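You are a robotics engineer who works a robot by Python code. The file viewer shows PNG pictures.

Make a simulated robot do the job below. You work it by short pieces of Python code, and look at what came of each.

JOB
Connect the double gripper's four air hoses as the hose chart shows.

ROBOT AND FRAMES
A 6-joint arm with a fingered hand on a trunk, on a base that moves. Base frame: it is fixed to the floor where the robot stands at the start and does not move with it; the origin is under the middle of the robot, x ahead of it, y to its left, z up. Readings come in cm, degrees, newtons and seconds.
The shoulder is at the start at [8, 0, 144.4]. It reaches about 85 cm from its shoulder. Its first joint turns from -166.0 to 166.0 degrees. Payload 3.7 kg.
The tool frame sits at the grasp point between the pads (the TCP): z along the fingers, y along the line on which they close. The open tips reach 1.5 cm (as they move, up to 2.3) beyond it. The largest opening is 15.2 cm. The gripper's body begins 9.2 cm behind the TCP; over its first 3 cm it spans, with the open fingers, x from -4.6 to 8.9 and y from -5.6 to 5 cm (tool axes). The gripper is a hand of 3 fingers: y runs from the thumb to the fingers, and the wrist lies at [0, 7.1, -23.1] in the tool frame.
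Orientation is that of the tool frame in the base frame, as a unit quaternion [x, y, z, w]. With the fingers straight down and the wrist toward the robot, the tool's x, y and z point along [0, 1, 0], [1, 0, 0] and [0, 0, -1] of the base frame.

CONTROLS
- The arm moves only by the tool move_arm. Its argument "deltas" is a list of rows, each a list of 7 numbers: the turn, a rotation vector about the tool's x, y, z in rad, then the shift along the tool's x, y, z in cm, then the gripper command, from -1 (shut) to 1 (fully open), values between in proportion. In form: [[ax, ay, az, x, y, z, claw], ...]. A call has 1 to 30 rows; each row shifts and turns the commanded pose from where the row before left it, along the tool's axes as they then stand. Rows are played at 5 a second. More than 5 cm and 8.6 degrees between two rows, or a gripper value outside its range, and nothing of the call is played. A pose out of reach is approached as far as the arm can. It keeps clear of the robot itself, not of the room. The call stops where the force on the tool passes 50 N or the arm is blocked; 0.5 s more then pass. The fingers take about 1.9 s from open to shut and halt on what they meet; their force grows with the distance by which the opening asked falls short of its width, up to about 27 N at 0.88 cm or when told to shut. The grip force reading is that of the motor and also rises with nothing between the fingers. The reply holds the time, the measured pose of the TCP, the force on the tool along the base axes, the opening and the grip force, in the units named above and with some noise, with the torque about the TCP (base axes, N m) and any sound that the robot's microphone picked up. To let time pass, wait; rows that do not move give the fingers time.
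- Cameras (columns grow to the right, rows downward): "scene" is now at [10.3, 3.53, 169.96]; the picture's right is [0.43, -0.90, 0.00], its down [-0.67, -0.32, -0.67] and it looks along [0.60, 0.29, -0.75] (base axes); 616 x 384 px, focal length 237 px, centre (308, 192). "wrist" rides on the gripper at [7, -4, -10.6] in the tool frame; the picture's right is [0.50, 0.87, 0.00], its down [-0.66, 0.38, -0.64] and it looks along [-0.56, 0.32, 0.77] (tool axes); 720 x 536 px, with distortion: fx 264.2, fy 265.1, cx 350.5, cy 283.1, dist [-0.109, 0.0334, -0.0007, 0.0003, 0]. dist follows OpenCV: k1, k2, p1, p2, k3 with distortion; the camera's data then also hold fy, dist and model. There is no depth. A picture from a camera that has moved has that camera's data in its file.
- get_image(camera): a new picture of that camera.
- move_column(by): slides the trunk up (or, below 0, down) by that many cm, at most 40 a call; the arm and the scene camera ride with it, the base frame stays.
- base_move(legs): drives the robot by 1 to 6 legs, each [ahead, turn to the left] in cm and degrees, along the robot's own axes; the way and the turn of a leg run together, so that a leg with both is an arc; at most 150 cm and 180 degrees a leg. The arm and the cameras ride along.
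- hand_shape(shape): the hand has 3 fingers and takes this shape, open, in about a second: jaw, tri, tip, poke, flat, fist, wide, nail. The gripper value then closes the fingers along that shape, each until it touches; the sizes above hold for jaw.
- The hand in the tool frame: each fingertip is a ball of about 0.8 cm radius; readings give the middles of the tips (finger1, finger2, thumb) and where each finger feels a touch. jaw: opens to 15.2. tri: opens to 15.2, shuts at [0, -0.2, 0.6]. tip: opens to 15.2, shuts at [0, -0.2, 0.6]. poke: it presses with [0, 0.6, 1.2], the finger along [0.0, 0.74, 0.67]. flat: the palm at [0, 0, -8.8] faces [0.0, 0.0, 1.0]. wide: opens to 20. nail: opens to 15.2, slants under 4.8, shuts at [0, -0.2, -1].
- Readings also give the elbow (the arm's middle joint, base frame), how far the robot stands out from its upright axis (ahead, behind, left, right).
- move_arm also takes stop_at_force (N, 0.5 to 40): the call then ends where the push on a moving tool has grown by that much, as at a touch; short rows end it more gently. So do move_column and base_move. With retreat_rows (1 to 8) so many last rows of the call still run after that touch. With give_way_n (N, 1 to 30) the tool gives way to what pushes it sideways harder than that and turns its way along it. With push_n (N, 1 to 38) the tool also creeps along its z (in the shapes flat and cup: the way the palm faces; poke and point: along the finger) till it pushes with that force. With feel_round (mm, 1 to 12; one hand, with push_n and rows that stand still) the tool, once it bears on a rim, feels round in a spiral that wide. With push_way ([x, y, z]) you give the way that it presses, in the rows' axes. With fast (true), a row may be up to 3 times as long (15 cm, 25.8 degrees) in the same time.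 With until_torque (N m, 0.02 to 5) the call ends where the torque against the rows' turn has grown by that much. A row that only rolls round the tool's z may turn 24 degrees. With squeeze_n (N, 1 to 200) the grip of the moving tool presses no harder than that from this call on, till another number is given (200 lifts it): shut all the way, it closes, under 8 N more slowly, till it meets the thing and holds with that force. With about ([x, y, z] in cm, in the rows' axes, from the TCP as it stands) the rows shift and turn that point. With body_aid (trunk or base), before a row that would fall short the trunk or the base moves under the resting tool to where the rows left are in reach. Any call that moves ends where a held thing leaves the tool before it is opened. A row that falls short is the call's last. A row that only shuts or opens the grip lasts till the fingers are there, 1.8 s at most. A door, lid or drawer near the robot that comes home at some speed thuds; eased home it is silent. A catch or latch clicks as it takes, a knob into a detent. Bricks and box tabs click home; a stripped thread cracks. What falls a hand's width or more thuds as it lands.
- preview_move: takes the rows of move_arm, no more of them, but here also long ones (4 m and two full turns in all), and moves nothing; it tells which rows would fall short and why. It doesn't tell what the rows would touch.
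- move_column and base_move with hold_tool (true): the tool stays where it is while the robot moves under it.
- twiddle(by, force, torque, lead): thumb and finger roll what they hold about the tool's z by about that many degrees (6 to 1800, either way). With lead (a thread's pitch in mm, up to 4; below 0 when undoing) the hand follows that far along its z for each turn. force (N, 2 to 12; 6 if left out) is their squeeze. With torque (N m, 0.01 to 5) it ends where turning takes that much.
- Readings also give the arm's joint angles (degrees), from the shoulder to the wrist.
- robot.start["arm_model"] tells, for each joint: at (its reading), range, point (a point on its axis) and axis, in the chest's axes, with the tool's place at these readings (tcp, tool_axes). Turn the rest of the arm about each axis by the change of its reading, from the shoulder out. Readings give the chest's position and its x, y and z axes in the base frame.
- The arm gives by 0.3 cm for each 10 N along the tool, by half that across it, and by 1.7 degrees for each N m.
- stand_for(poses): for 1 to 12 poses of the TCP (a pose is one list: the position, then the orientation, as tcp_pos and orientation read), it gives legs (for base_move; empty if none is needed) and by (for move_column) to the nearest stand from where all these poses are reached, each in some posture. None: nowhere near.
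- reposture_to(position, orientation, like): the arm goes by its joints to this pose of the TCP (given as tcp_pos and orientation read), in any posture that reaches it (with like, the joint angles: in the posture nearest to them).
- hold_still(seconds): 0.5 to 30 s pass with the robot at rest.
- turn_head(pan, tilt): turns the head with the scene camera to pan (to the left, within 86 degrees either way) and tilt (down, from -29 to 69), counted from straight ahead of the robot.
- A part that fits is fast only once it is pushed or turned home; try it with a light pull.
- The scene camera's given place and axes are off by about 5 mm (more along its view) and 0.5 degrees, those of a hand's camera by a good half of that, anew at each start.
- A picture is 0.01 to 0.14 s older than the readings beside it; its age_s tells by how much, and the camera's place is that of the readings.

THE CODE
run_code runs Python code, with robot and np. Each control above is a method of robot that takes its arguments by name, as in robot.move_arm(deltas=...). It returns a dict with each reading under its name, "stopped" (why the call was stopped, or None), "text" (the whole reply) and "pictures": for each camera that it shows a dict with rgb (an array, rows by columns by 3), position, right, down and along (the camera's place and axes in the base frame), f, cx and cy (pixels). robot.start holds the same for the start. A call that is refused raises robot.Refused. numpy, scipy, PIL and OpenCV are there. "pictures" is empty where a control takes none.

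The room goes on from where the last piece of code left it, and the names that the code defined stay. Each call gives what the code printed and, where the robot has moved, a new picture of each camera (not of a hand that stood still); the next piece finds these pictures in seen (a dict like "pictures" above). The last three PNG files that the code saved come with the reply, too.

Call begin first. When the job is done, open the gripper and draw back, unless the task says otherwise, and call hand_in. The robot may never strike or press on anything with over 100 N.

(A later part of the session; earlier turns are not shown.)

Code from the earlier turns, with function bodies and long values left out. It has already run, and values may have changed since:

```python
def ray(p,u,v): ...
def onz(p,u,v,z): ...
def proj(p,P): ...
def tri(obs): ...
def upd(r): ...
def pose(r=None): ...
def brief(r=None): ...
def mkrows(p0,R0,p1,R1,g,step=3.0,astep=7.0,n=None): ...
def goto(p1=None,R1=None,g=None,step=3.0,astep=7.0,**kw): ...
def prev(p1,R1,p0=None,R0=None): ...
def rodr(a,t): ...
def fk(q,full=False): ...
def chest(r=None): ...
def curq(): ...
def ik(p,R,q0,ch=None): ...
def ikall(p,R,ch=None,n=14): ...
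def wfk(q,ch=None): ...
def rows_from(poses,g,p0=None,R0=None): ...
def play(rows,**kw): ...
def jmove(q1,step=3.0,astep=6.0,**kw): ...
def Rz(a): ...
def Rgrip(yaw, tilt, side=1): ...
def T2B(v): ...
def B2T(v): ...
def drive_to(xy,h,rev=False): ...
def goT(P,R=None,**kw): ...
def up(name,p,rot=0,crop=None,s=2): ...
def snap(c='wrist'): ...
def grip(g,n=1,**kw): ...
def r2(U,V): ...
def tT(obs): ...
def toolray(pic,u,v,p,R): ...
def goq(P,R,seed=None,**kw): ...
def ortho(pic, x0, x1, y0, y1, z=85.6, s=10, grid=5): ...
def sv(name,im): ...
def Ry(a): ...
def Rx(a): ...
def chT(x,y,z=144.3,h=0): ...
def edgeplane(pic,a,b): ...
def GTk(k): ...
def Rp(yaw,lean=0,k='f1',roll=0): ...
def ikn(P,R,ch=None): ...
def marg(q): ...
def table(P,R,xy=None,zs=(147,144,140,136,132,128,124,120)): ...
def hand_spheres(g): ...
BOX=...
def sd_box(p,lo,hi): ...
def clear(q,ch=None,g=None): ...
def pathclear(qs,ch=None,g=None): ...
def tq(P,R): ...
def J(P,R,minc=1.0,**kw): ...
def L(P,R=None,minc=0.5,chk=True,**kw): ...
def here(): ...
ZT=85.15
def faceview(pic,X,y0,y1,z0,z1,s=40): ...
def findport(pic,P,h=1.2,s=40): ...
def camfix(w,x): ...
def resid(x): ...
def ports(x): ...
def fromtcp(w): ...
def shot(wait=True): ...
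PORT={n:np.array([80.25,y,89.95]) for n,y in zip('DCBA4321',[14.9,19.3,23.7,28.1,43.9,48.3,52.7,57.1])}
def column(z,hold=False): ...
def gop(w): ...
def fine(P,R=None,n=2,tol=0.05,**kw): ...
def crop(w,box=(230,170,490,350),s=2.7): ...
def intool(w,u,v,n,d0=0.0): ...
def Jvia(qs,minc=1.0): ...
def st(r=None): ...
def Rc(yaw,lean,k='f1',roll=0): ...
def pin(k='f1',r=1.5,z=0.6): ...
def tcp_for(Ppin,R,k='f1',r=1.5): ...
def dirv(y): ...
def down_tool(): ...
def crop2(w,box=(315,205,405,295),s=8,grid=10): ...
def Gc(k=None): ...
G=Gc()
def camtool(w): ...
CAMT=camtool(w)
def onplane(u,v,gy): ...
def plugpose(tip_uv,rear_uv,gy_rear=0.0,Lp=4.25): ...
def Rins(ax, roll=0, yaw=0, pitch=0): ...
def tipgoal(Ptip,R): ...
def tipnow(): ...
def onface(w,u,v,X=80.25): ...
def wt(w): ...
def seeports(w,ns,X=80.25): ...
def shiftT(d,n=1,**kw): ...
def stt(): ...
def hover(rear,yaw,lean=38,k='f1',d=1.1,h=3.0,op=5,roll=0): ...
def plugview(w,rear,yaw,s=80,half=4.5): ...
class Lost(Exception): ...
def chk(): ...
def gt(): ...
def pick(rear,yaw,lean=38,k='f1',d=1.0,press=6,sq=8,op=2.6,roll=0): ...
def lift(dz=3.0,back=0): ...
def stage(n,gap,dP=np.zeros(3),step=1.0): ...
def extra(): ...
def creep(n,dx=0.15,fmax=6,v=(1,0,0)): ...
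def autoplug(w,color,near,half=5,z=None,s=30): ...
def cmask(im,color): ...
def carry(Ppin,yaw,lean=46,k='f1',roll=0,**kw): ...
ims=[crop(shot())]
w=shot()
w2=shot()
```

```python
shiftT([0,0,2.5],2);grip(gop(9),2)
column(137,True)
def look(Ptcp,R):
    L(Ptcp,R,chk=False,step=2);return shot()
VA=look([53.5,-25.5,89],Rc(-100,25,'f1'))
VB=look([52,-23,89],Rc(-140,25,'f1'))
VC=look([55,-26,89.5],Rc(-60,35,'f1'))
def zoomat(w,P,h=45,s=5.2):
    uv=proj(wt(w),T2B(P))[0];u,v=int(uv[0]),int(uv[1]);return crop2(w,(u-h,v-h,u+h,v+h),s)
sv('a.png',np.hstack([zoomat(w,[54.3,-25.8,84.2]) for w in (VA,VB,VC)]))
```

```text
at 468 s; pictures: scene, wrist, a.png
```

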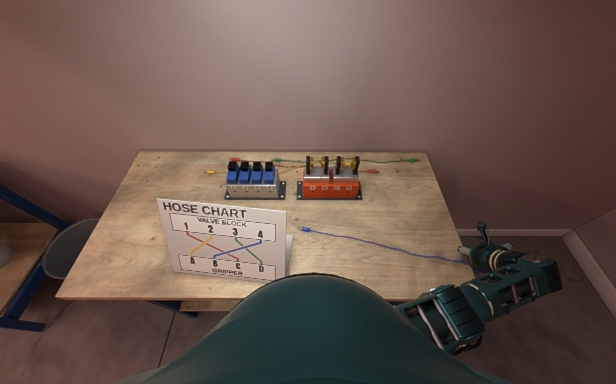

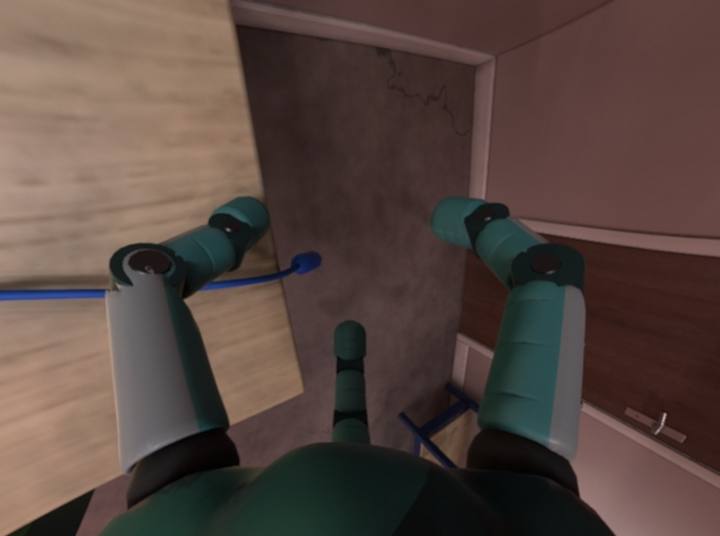

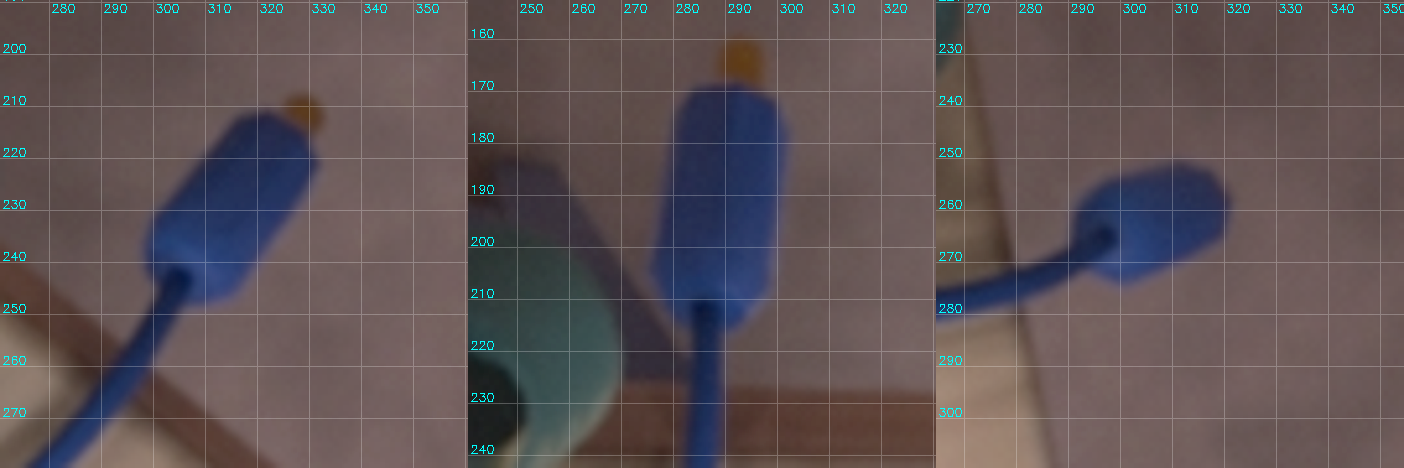

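```python
a,e=tT([(wt(VA),305.5,242.5),(wt(VB),286,211.5),(wt(VC),297.5,265.5)]);print(a,e)
b,e=tT([(wt(VA),329,211),(wt(VB),293,163)]);print(b,e)
c,e=tT([(wt(VA),322.5,220),(wt(VB),291.3,176),(wt(VC),312.5,259)]);print(c,e)
for x in (b,c):
    d=x-a;print(np.linalg.norm(d),'yaw',np.degrees(np.arctan2(d[1],d[0])),'down',np.degrees(np.arcsin(-d[2]/np.linalg.norm(d))))
```

```text
[ 54.3  -24.99  83.76] [[0.7, 0.5], [-1.6, -0.7], [-0.4, 0.7]]
[ 53.26 -27.8   79.93] [[-0.2, 0.6], [-0.3, -0.6]]
[ 53.71 -26.95  81.5 ] [[0.6, -0.2], [-1.8, -0.3], [-0.4, 1.3]]
4.859310871003716 yaw -110.35144863325378 down 51.981540154746114
3.0459603577139056 yaw -106.87592497607953 down 47.92942924742809
at 468 s; pictures: none, as the robot has not moved
```

```python
def axes(yaw,dn):
    c,s=np.cos(np.radians(dn)),np.sin(np.radians(dn))
    return c*dirv(yaw)+[0,0,-s], s*dirv(yaw)+[0,0,c]
rear=np.array([54.3,-25.0,83.76]);a,n=axes(-107,49)
R=Rc(-103,3,'f1');M=rear+1.0*a-0.5*n;T=tcp_for(M,R);print(T,table(T,R))
L([54,-27,89],Rc(-95,15,'f1'),chk=False);grip(gop(2.6),2)
column(134,True)
L(T+3.5*n,R,chk=False,step=1);fine(T+3.5*n,R)
ims=[crop(shot())]
L(T+1.5*n,R,chk=False,step=0.3,stop_at_force=2.5);ims.append(crop(shot()));gt()
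L(T,R,chk=False,step=0.2,stop_at_force=2.5);ims.append(crop(shot()));gt();print(here()-T)
sv('a.png',(255*(np.vstack([np.hstack(ims[:2]),np.hstack([ims[2],ims[2]*0])])/255.)**0.6).astype(np.uint8))
```

```text
[ 54.06 -25.97  83.32] 147:- 144:- 140:- 136:- 132:- 128:- 124:- 120:-
Traceback (most recent call last):
  File "code73", line 7, in <module>
    L([54,-27,89],Rc(-95,15,'f1'),chk=False);grip(gop(2.6),2)
    ~^^^^^^^^^^^^^^^^^^^^^^^^^^^^^^^^^^^^^^^
  File "code25", line 49, in L
    qs=[tq(P0+(P-P0)*s,R0@Rot.from_rotvec(rv*s).as_matrix()) for s in np.linspace(0.05,1,20)]
        ~~^^^^^^^^^^^^^^^^^^^^^^^^^^^^^^^^^^^^^^^^^^^^^^^^^^
  File "code25", line 37, in tq
    assert q is not None,'too far %.1f'%D
           ^^^^^^^^^^^^^
AssertionError: too far 60.7
at 468 s; pictures: none, as the robot has not moved
```

```python
print(B2T(onz(VC,497,56,0)),B2T(onz(VC,470,100,0)))
shiftT([0,3,5],3);column(147)
J([55,-5,108],Rc(-80,35,'f1'))
drive_to(T2B([19,9,0]),9.2)
print(table(T,R));
for n_ in 'ABCD':
    Rr=Rc(0,70,'f1');print(n_,table(PORT[n_]+[-2.5,0,0.8],Rr))
```

```text
[ 112.7  -173.46    0.  ] [  91.   -153.15    0.  ]
J clear {}
jmove err [0.04 0.12 0.12] [-0.6  -0.04  0.28 -0.58 -0.3   0.13]
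[[0, -89.89772470206172], [20.095460899585657, 0], [0, 89.49772470206176]] None [17.48, 12.22, 8.1] [19.21  9.27  0.  ]
147:48(e50) 144:41(e61) 140:34(e72) 136:27(e81) 132:20(e88) 128:14(e94) 124:8(e99) 120:2(e103)
A 147:58(e60) 144:68(e70) 140:65(e82) 136:56(e91) 132:48(e99) 128:41(e106) 124:34(e113) 120:29(e118)
B 147:62(e64) 144:71(e74) 140:62(e85) 136:53(e94) 132:45(e102) 128:37(e110) 124:31(e116) 120:26(e121)
C 147:64(e66) 144:70(e76) 140:60(e87) 136:51(e96) 132:43(e104) 128:36(e111) 124:29(e118) 120:24(e123)
D 147:65(e67) 144:69(e77) 140:60(e87) 136:50(e97) 132:42(e105) 128:35(e112) 124:29(e118) 120:23(e124)
at 483 s; pictures: scene, wrist
```

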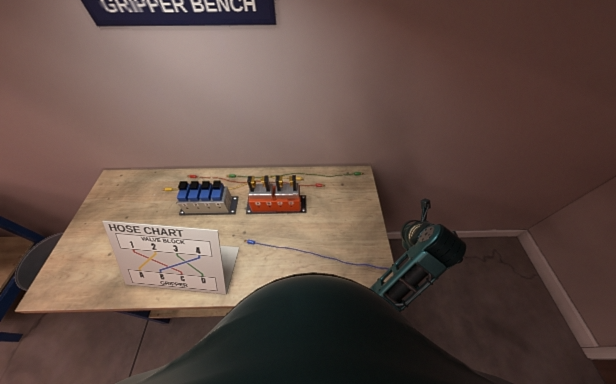

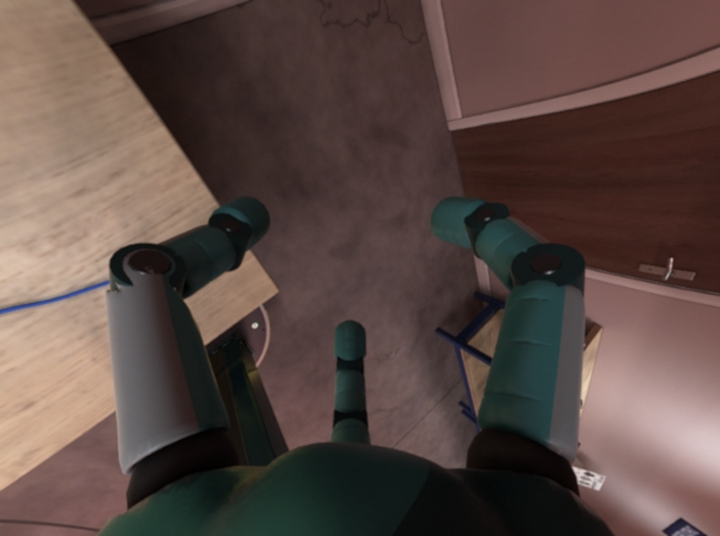

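```python
def gam(im,g=0.6): return (255*(im/255.)**g).astype(np.uint8)
def quad(ims,name='a.png',g=0.7):
    ims=list(ims)+[ims[0]*0]*(4-len(ims));sv(name,gam(np.vstack([np.hstack(ims[:2]),np.hstack(ims[2:4])]),g))
a,n=axes(-107,49)
J([54,-27,92],Rc(-103,10,'f1'));column(142,True);grip(gop(2.6),2)
L(T+3.5*n,R,chk=False,step=1);fine(T+3.5*n,R)
ims=[crop(shot())]
L(T+1.5*n,R,chk=False,step=0.3,stop_at_force=2.5);ims.append(crop(shot()));gt()
L(T,R,chk=False,step=0.2,stop_at_force=2.5);ims.append(crop(shot()));gt();print(here()-T)
quad(ims)
```

```text
J clear {'table': 5.0}
jmove err [-0.12  0.   -0.07] [-0.02  0.02 -0.48 -0.09  0.35 -0.31]
  G tips [[2.12, -0.06, -0.64], [-1.0, -1.78, -0.64], [-1.03, 1.76, -0.57]] touch [None, [-2.76, -3.51, 0.73], None] op 2.47 gf 0.0 F [ 0.04 -1.13  0.05] z 84.39
STOP stopped in row 3: the force on the tool changed by as much as was asked; the commanded pose now lies on the row's line, as far along as the tool got
off by [-0.1  -1.15  1.06] 0.3
  G tips [[2.12, -0.06, -0.64], [-1.07, -1.87, -0.62], [-1.03, 1.76, -0.57]] touch [None, [-2.78, -3.54, 0.77], None] op 2.48 gf 0.1 F [ 0.61 -2.32  0.86] z 84.39
[-0.29 -1.11  1.07]
at 496 s; pictures: scene, wrist, a.png
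```

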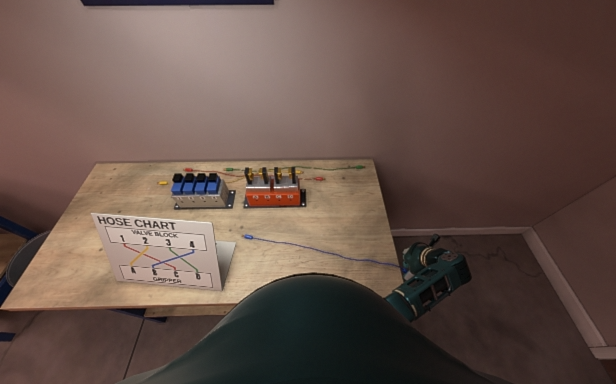

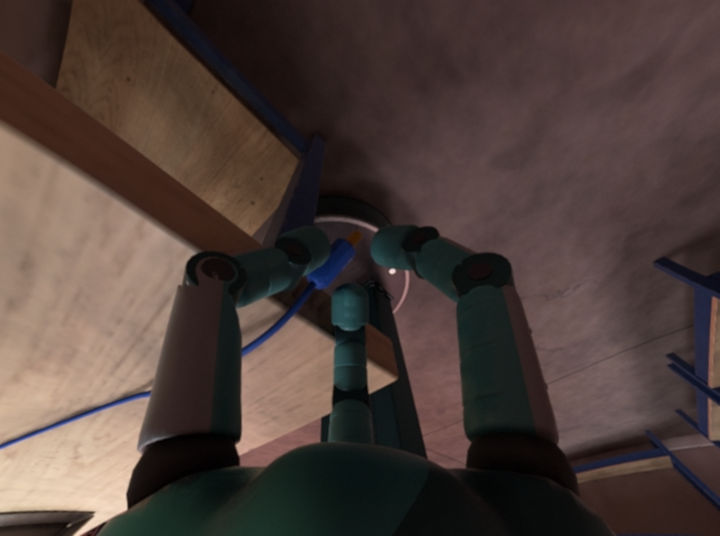

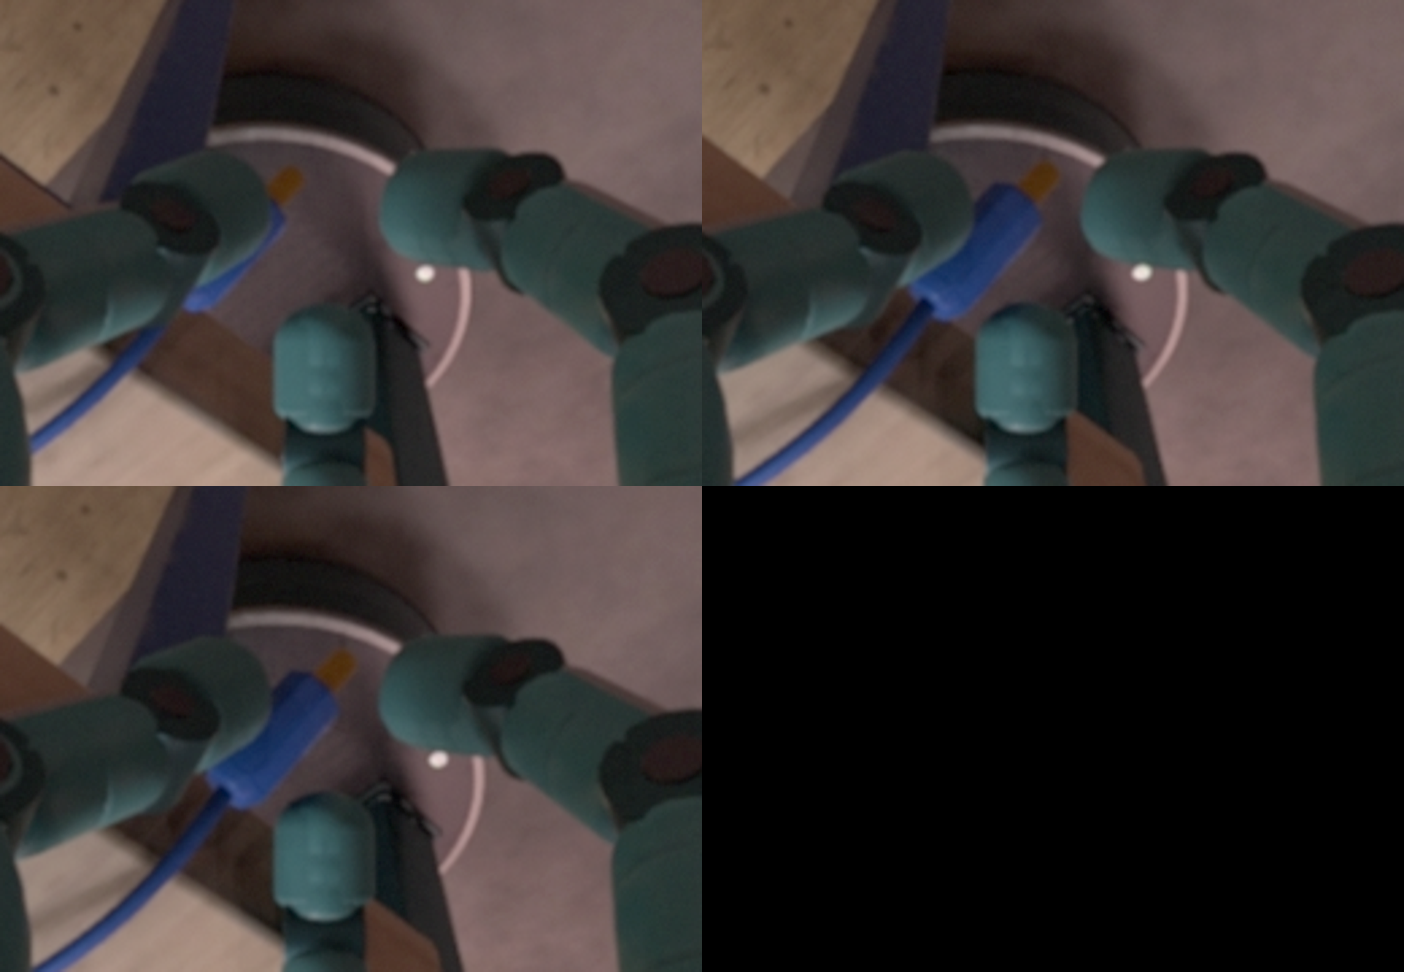

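```python
shiftT(1.5*n,3)
R=Rc(-96,-16,'f1');M=rear+1.1*a-0.5*n;T=tcp_for(M,R,r=1.7);print(T,table(T,R))
L(T+3*n,R,chk=False,step=1);fine(T+3*n,R)
ims=[crop(shot())]
L(T+1.0*n,R,chk=False,step=0.3,stop_at_force=2.5);ims.append(crop(shot()));gt()
L(T,R,chk=False,step=0.2,stop_at_force=2.5);ims.append(crop(shot()));gt();print(here()-T)
quad(ims)
```

```text
[ 54.1  -26.31  82.94] 147:- 144:- 140:24(e26) 136:20(e48) 132:13(e59) 128:8(e68) 124:3(e74) 120:-1(e79)
Traceback (most recent call last):
  File "code76", line 4, in <module>
    L(T+3*n,R,chk=False,step=1);fine(T+3*n,R)
    ~^^^^^^^^^^^^^^^^^^^^^^^^^^
  File "code25", line 49, in L
    qs=[tq(P0+(P-P0)*s,R0@Rot.from_rotvec(rv*s).as_matrix()) for s in np.linspace(0.05,1,20)]
        ~~^^^^^^^^^^^^^^^^^^^^^^^^^^^^^^^^^^^^^^^^^^^^^^^^^^
  File "code25", line 37, in tq
    assert q is not None,'too far %.1f'%D
           ^^^^^^^^^^^^^
AssertionError: too far 60.8
at 496 s; pictures: scene, wrist
```

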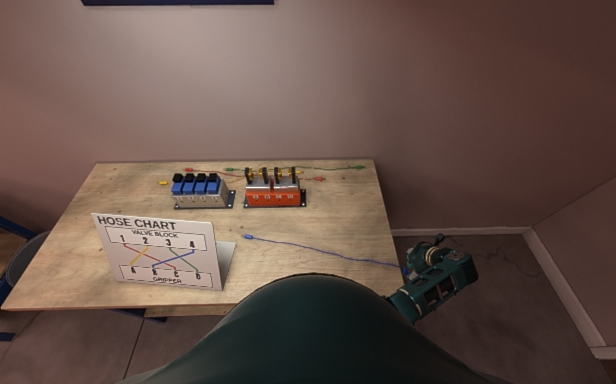

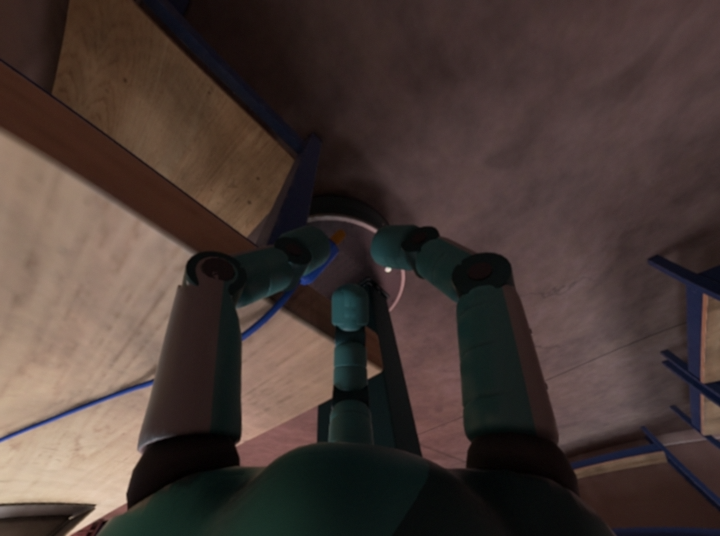

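```python
column(137,True)
L(T+3*n,R,chk=False,step=1);fine(T+3*n,R)
ims=[crop(shot())]
L(T+1.0*n,R,chk=False,step=0.3,stop_at_force=2.5);ims.append(crop(shot()));gt()
L(T,R,chk=False,step=0.2,stop_at_force=2.5);ims.append(crop(shot()));gt();print(here()-T)
quad(ims)
```

```text
G tips [[2.12, -0.06, -0.64], [-1.07, -1.87, -0.62], [-1.03, 1.76, -0.57]] touch [] op 2.51 gf 0.1 F [ 0.11 -0.06  0.21] z 83.50
  G tips [[2.12, -0.06, -0.64], [-0.96, -1.79, -0.59], [-1.03, 1.76, -0.57]] touch [None, [-2.7, -3.42, 0.79], None] op 2.51 gf 0.0 F [-0.49 -1.84 -0.24] z 83.09
[-0.02  0.02  0.15]
at 505 s; pictures: scene, wrist, a.png
```

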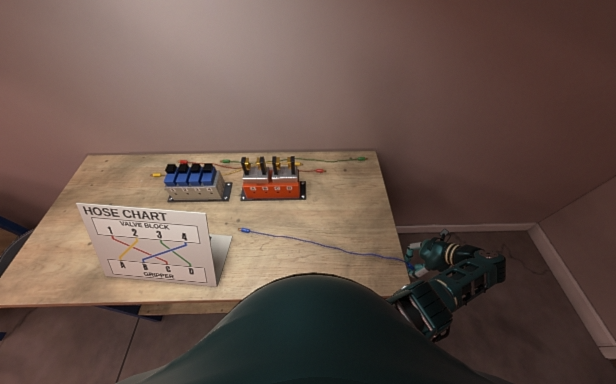

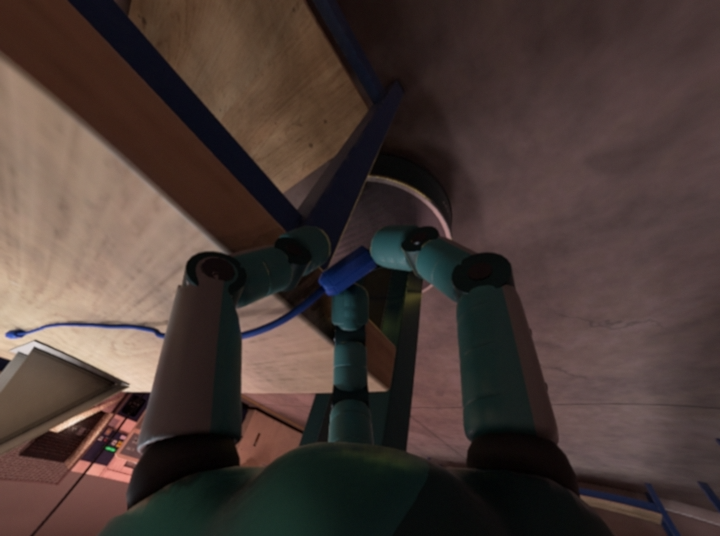

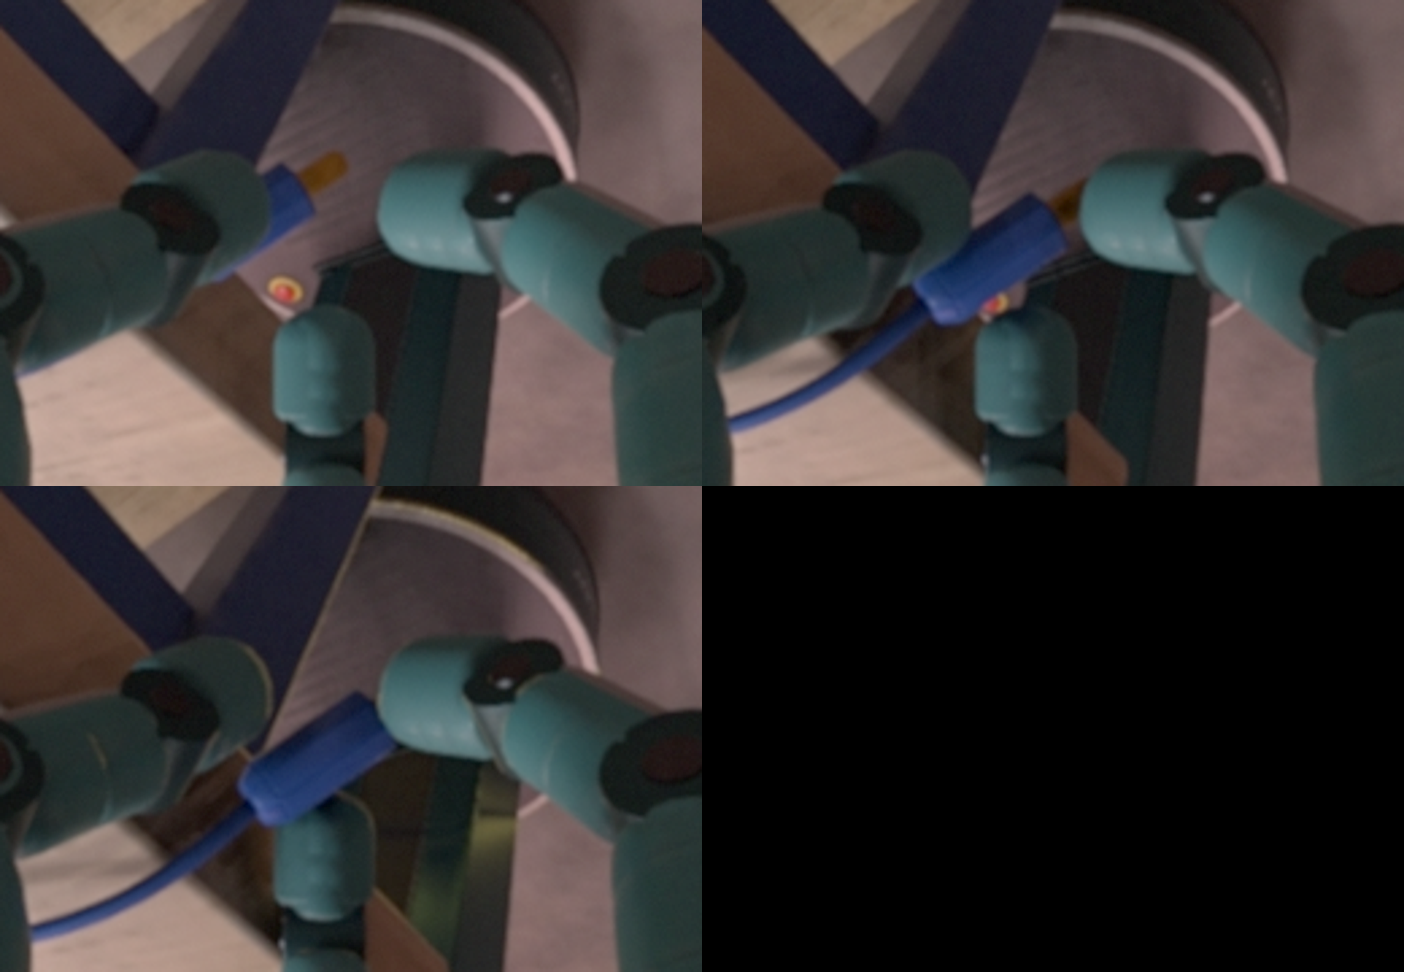

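```python
p,Rn=pose();rg=G@(Rn.T@(T2B(rear)-p));print(rg,proj(CAMT,G.T@rg),[onplane(324,284,g) for g in(-0.3,0,0.3)])
grip(gop(2.0),3);gt();ims=[crop(shot(False))]
grip(-1,6,squeeze_n=6);gt();ims.append(crop(shot(False)))
grip(-1,6,squeeze_n=10);gt();w=shot(False);ims.append(crop(w))
quad(ims)
```

```text
[-1.43  0.1   0.28] [[324.11 286.81]] [array([-1.78, -0.3 , -0.56]), array([-1.54, -0.  , -0.11]), array([-1.3 ,  0.3 ,  0.35])]
  G tips [[1.38, -0.02, -0.37], [-0.84, -1.42, -0.6], [-0.67, 1.34, -0.54]] touch [None, [-0.76, -0.66, -0.66], [-0.9, 0.73, -0.48]] op 1.77 gf 1.6 F [ 0.05 -0.44  0.  ] z 83.09
  G tips [[1.38, 0.07, -0.44], [-0.74, -1.33, -0.51], [-0.68, 1.26, -0.49]] touch [[1.0, 0.31, -1.31], [-0.7, -0.68, -0.54], [-0.77, 0.8, -0.52]] op 1.88 gf 6.0 F [-0.03  0.23  0.18] z 83.10
  G tips [[1.21, 0.04, -0.4], [-0.72, -1.19, -0.52], [-0.66, 1.3, -0.44]] touch [[1.06, 0.22, -1.3], [-0.69, -0.62, -0.5], [-0.7, 0.74, -0.37]] op 1.88 gf 9.6 F [-0.06  0.07  0.07] z 83.09
at 509 s; pictures: scene, wrist, a.png
```

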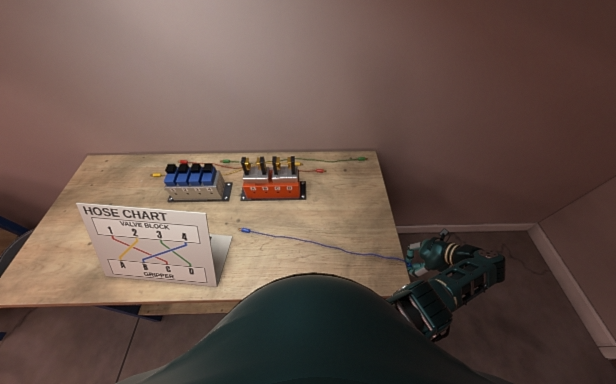

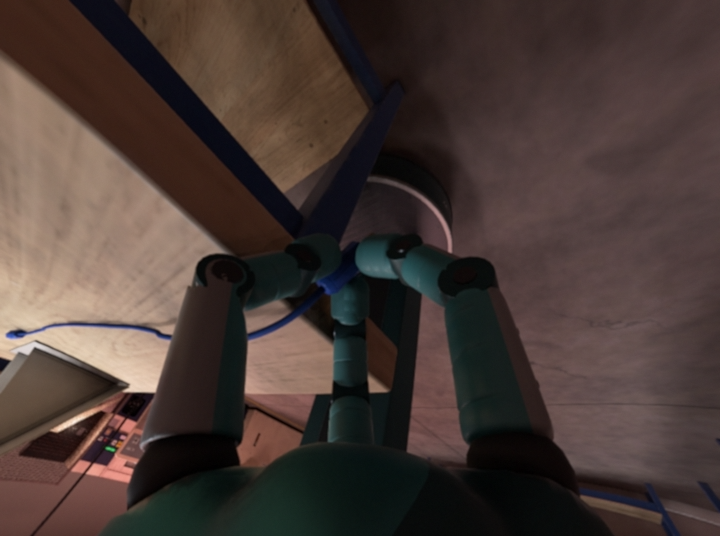

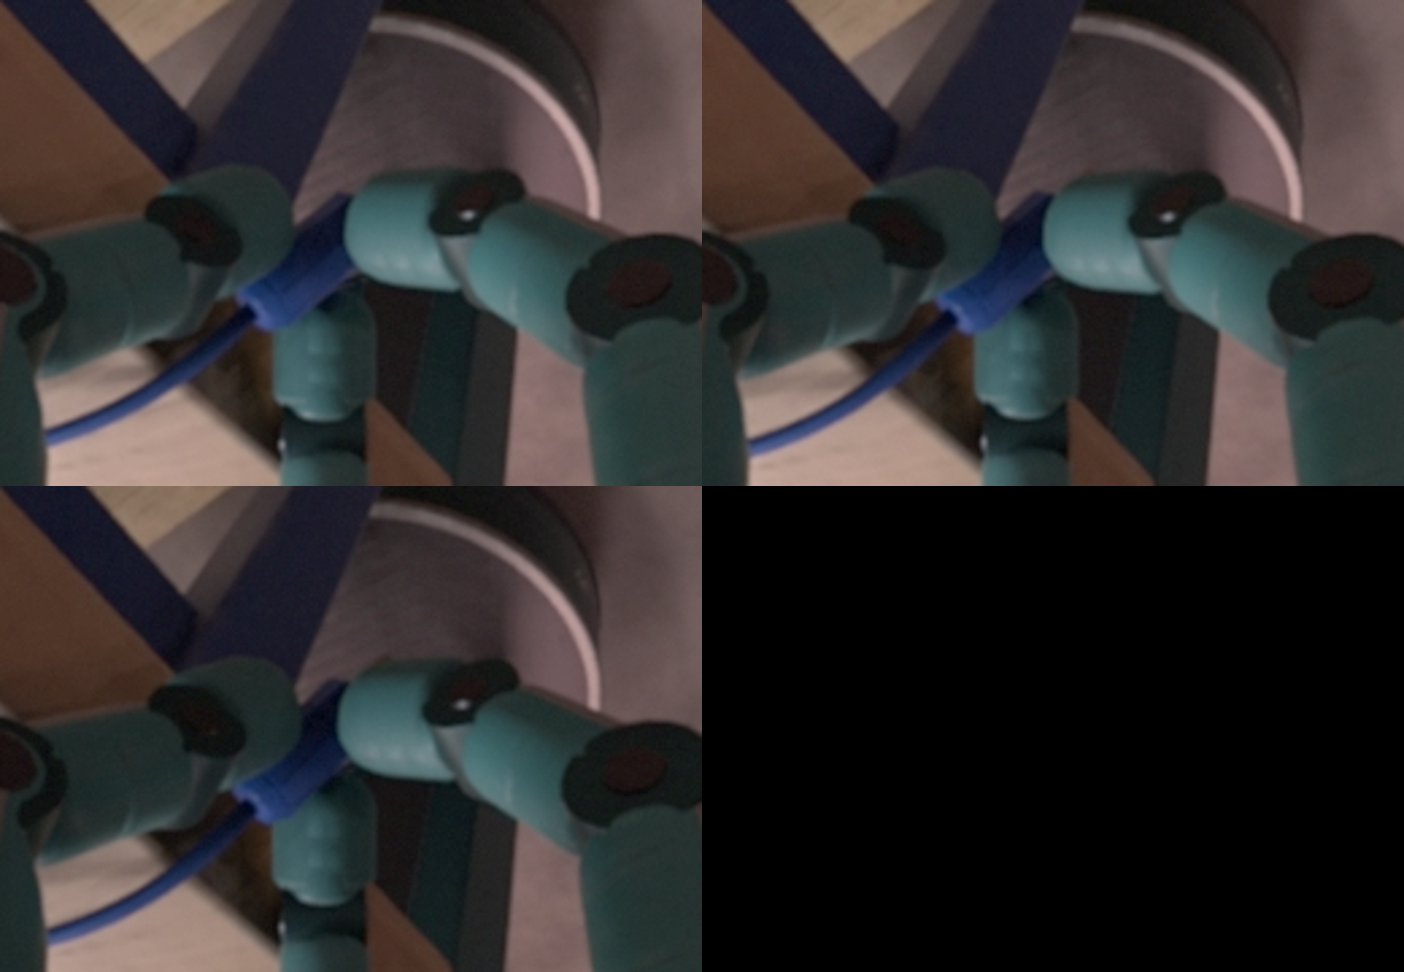

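```python
P0=here()
L(P0+[-0.6,-1.6,-3.6],Rc(-100,-25,'f1'),chk=False,step=0.5,astep=2) if marg(ikn(P0+[-0.6,-1.6,-3.6],Rc(-100,-25,'f1'))[0] if ikn(P0+[-0.6,-1.6,-3.6],Rc(-100,-25,'f1'))[0] is not None else None) else None
print(here()-P0,table(P0+[-0.6,-1.6,-3.6],Rc(-100,-25,'f1')))
```

```text
[0. 0. 0.] 147:- 144:- 140:- 136:- 132:- 128:16(e37) 124:10(e50) 120:5(e59)
at 509 s; pictures: none, as the robot has not moved
```

```python
shiftT([0,-0.8,0],2)
column(130,True)
L(P0+[-0.6,-1.8,-3.4],Rc(-100,-18,'f1'),chk=False,step=0.5,astep=2);chk();gt()
grip(gop(3),3);shiftT([-0.4,-2.5,1.5],4);grip(gop(8),2)
VA=look([53.3,-30,84],Rc(-100,-5,'f1'))
VB=look([50.5,-29,83.5],Rc(-135,-5,'f1'))
sv('a.png',np.hstack([zoomat(w,[53.7,-26.3,79.5],50,7) for w in (VA,VB)]))
```

```text
G tips [[1.21, 0.04, -0.4], [-0.8, -1.33, -0.46], [-0.75, 1.3, -0.52]] touch [[1.01, 0.26, -1.3], [-0.69, -0.6, -0.55], [-0.85, 0.69, -0.54]] op 1.7 gf 7.3 F [-0.51  0.59  0.3 ] z 79.64
off by [-0.02 -0.69  0.18] 0.8
at 521 s; pictures: scene, wrist, a.png
```

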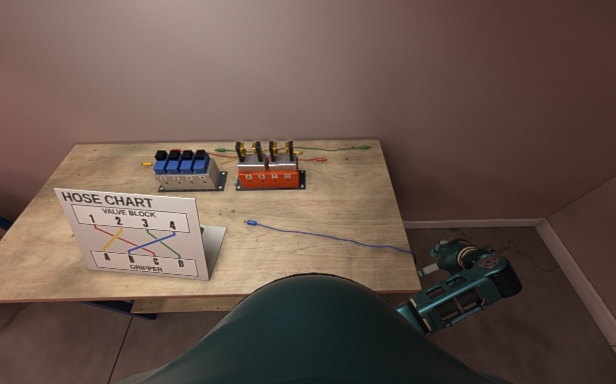

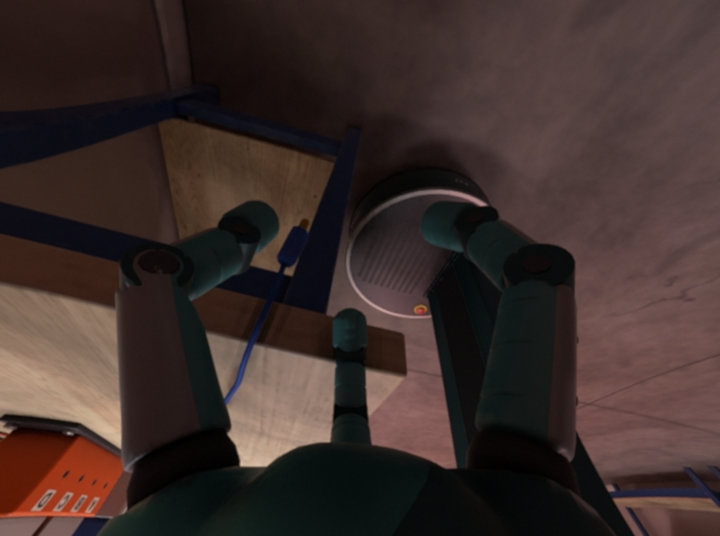

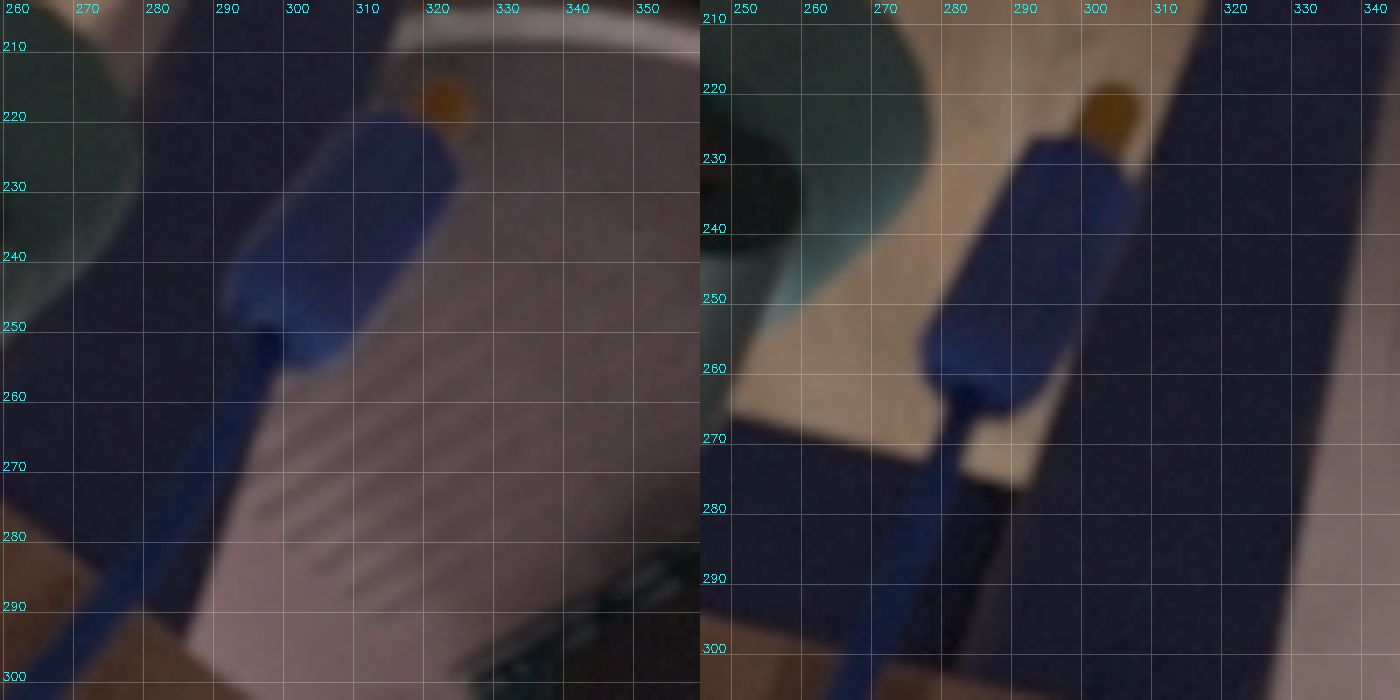

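```python
def tri2(ra,rb,fa,fb):
    a,e=tT([(wt(VA),*ra),(wt(VB),*rb)]);b,e2=tT([(wt(VA),*fa),(wt(VB),*fb)]);d=b-a
    y,dn=np.degrees(np.arctan2(d[1],d[0])),np.degrees(np.arcsin(-d[2]/np.linalg.norm(d)))
    print(a,e,b,e2,'len %.2f yaw %.1f down %.1f'%(np.linalg.norm(d),y,dn));return a,y,dn
rear,yw,dn=tri2((298,250.5),(283.7,263),(323,217.3),(304.5,222))
tri2((298,250.5),(283.7,263),(316.5,226),(299.3,232.5))
def hand_spheres(g):
    r=0.8+(g+1)/2*7.6
    S=[]
    for a in (30,150,270):
        d=np.array([np.cos(np.radians(a)),np.sin(np.radians(a)),0])
        kr=4.8+(r-1.55)*0.35
        bulk=(r+1.6,-0.9,.9) if r<3.5 else (r+0.5,-1.2,1.0)
        for rr,z,rad in [(r,0.6,.8),bulk,((r+kr)/2+.6,-2.8,1.0),(kr,-4.2,1.1),((kr+3.8)/2,-6.7,1.1),(3.8,-9.3,1.3)]:
            S.append(list(d*rr+[0,0,z])+[rad])
    S+=[[0,0,-12,4.9],[0,0,-15,4.6],[7.2,-4.1,-11.2,2.4],[0,3,-18.5,4.5],[0,7.1,-23.1,5.0]]
    return np.array(S)
BOX['table']=([44,-23.1,81.5],[105.5,105,85.15])
a,n=axes(yw,dn)
for lean in (-10,-15,-20,-25):
    R=Rc(-95,lean,'f1');T=rear+1.0*a-B2T(R@[0,0,0.55]);q,D=ikn(T,R);print(lean,T,table(T,R),None if q is None else clear(q,g=gop(2.4))['table'])
```

```text
[ 54.49 -25.94  79.85] [[-0.4, 0.8], [-0.0, -0.9]] [ 54.06 -27.1   75.96] [[-0.4, 0.7], [-0.0, -0.8]] len 4.09 yaw -110.5 down 72.3
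[ 54.49 -25.94  79.85] [[-0.4, 0.8], [-0.0, -0.9]] [ 54.17 -26.75  77.03] [[-0.3, 0.6], [-0.0, -0.7]] len 2.96 yaw -111.9 down 72.8
-10 [ 54.38 -26.32  79.44] 147:- 144:- 140:20(e22) 136:26(e48) 132:19(e60) 128:13(e70) 124:7(e77) 120:2(e82) 0.053013252904361874
-15 [ 54.37 -26.36  79.43] 147:- 144:- 140:- 136:28(e33) 132:19(e51) 128:12(e62) 124:7(e70) 120:2(e76) 0.503167395907512
-20 [ 54.37 -26.41  79.42] 147:- 144:- 140:- 136:- 132:20(e37) 128:12(e52) 124:7(e61) 120:2(e69) 0.888248395933883
-25 [ 54.37 -26.45  79.4 ] 147:- 144:- 140:- 136:- 132:- 128:13(e38) 124:7(e52) 120:2(e60) 1.0254458786730538
at 521 s; pictures: none, as the robot has not moved
```

```python
R=Rc(-95,-12,'f1');T=rear+1.15*a-B2T(R@[0,0,0.55]);print(T)
L([53,-30.5,83],Rc(-105,-10,'f1'),chk=False);grip(gop(2.6),2)
L(T+3*n,R,chk=False,step=1);fine(T+3*n,R)
ims=[crop(shot())]
L(T+1.0*n,R,chk=False,step=0.3,stop_at_force=2.5);ims.append(crop(shot()));gt()
L(T,R,chk=False,step=0.2,stop_at_force=2.5);ims.append(crop(shot()));gt();print(here()-T)
quad(ims)
```

```text
[ 54.36 -26.38  79.3 ]
off by [-0.13  0.65 -0.35] 0.4
  G tips [[2.09, -0.04, -0.62], [-0.96, -1.84, -0.65], [-1.05, 1.86, -0.6]] touch [] op 2.53 gf 0.0 F [ 0.12  0.04 -0.08] z 79.69
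STOP stopped in row 5: the force on the tool changed by as much as was asked; the commanded pose now lies on the row's line, as far along as the tool got
  G tips [[2.09, -0.04, -0.62], [-1.01, -1.85, -0.61], [-1.05, 1.86, -0.6]] touch [None, [-3.56, -4.54, 4.03], None] op 2.57 gf 0.0 F [ 0.15 -0.79  0.07] z 79.44
[-0.06 -0.14  0.14]
at 531 s; pictures: scene, wrist, a.png
```

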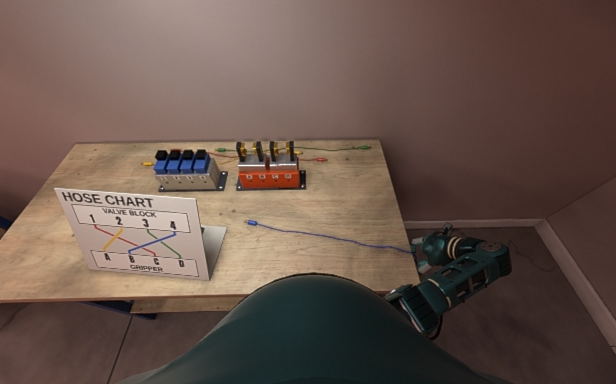

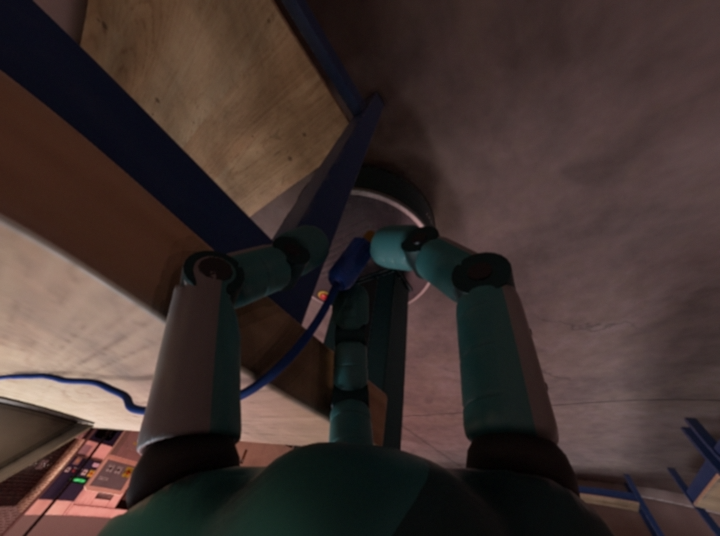

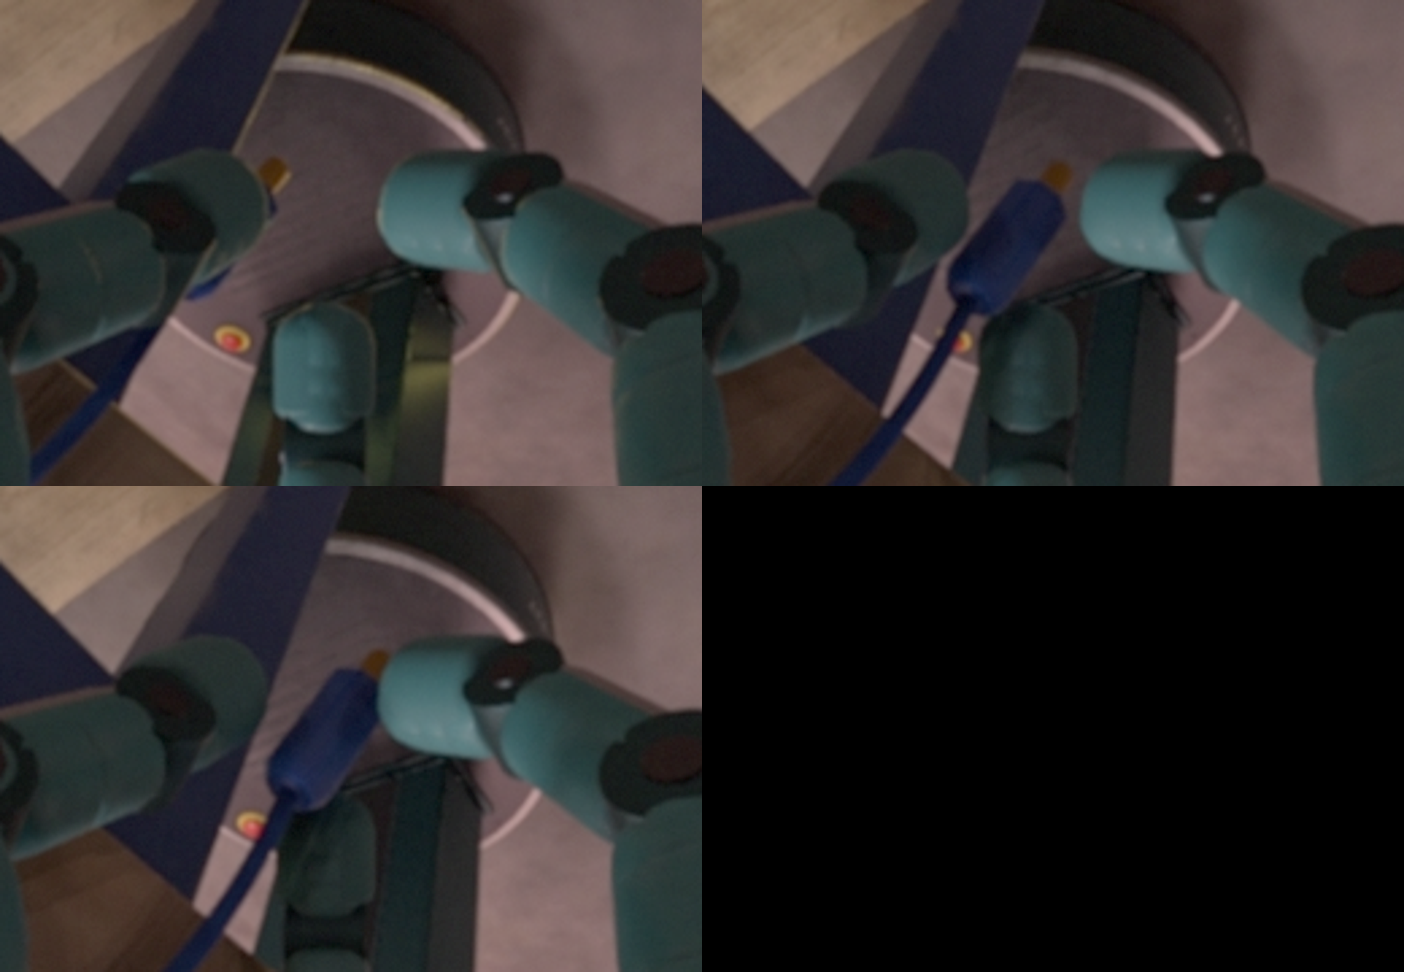

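```python
grip(gop(2.0),3);gt();ims=[crop(shot(False))]
grip(-1,6,squeeze_n=7);gt();ims.append(crop(shot(False)))
shiftT([0,-1,0],2)
grip(-1,6,squeeze_n=14);gt();ims.append(crop(shot(False)))
grip(-1,8,squeeze_n=22);gt();w=shot(False);ims.append(crop(w))
quad(ims)
```

```text
G tips [[1.22, 0.07, -0.36], [-0.77, -1.21, -0.46], [-0.82, 1.4, -0.41]] touch [[0.6, 0.06, -0.59], [-0.49, -0.47, -0.36], [-0.47, 0.78, -0.47]] op 1.91 gf 3.2 F [-0.11 -0.23  0.03] z 79.44
  G tips [[1.22, 0.07, -0.36], [-0.59, -1.15, -0.35], [-0.8, 1.26, -0.46]] touch [[0.61, 0.1, -0.63], [-0.47, -0.53, -0.37], [-0.42, 0.75, -0.42]] op 1.81 gf 7.7 F [ 0.03  0.08 -0.07] z 79.44
  G tips [[1.13, -0.01, -0.4], [-0.66, -1.05, -0.42], [-0.8, 1.26, -0.46]] touch [[0.66, 0.04, -0.42], [-0.59, -0.56, -0.43], [-0.35, 0.83, -0.44]] op 1.78 gf 14.1 F [-0.07  0.17 -0.11] z 79.48
  G tips [[1.06, -0.02, -0.36], [-0.6, -1.03, -0.38], [-0.69, 1.24, -0.39]] touch [[0.54, 0.07, -0.49], [-0.4, -0.49, -0.23], [-0.43, 0.8, -0.43]] op 1.79 gf 22.0 F [ 0.15  0.12 -0.07] z 79.48
at 539 s; pictures: scene, wrist, a.png
```

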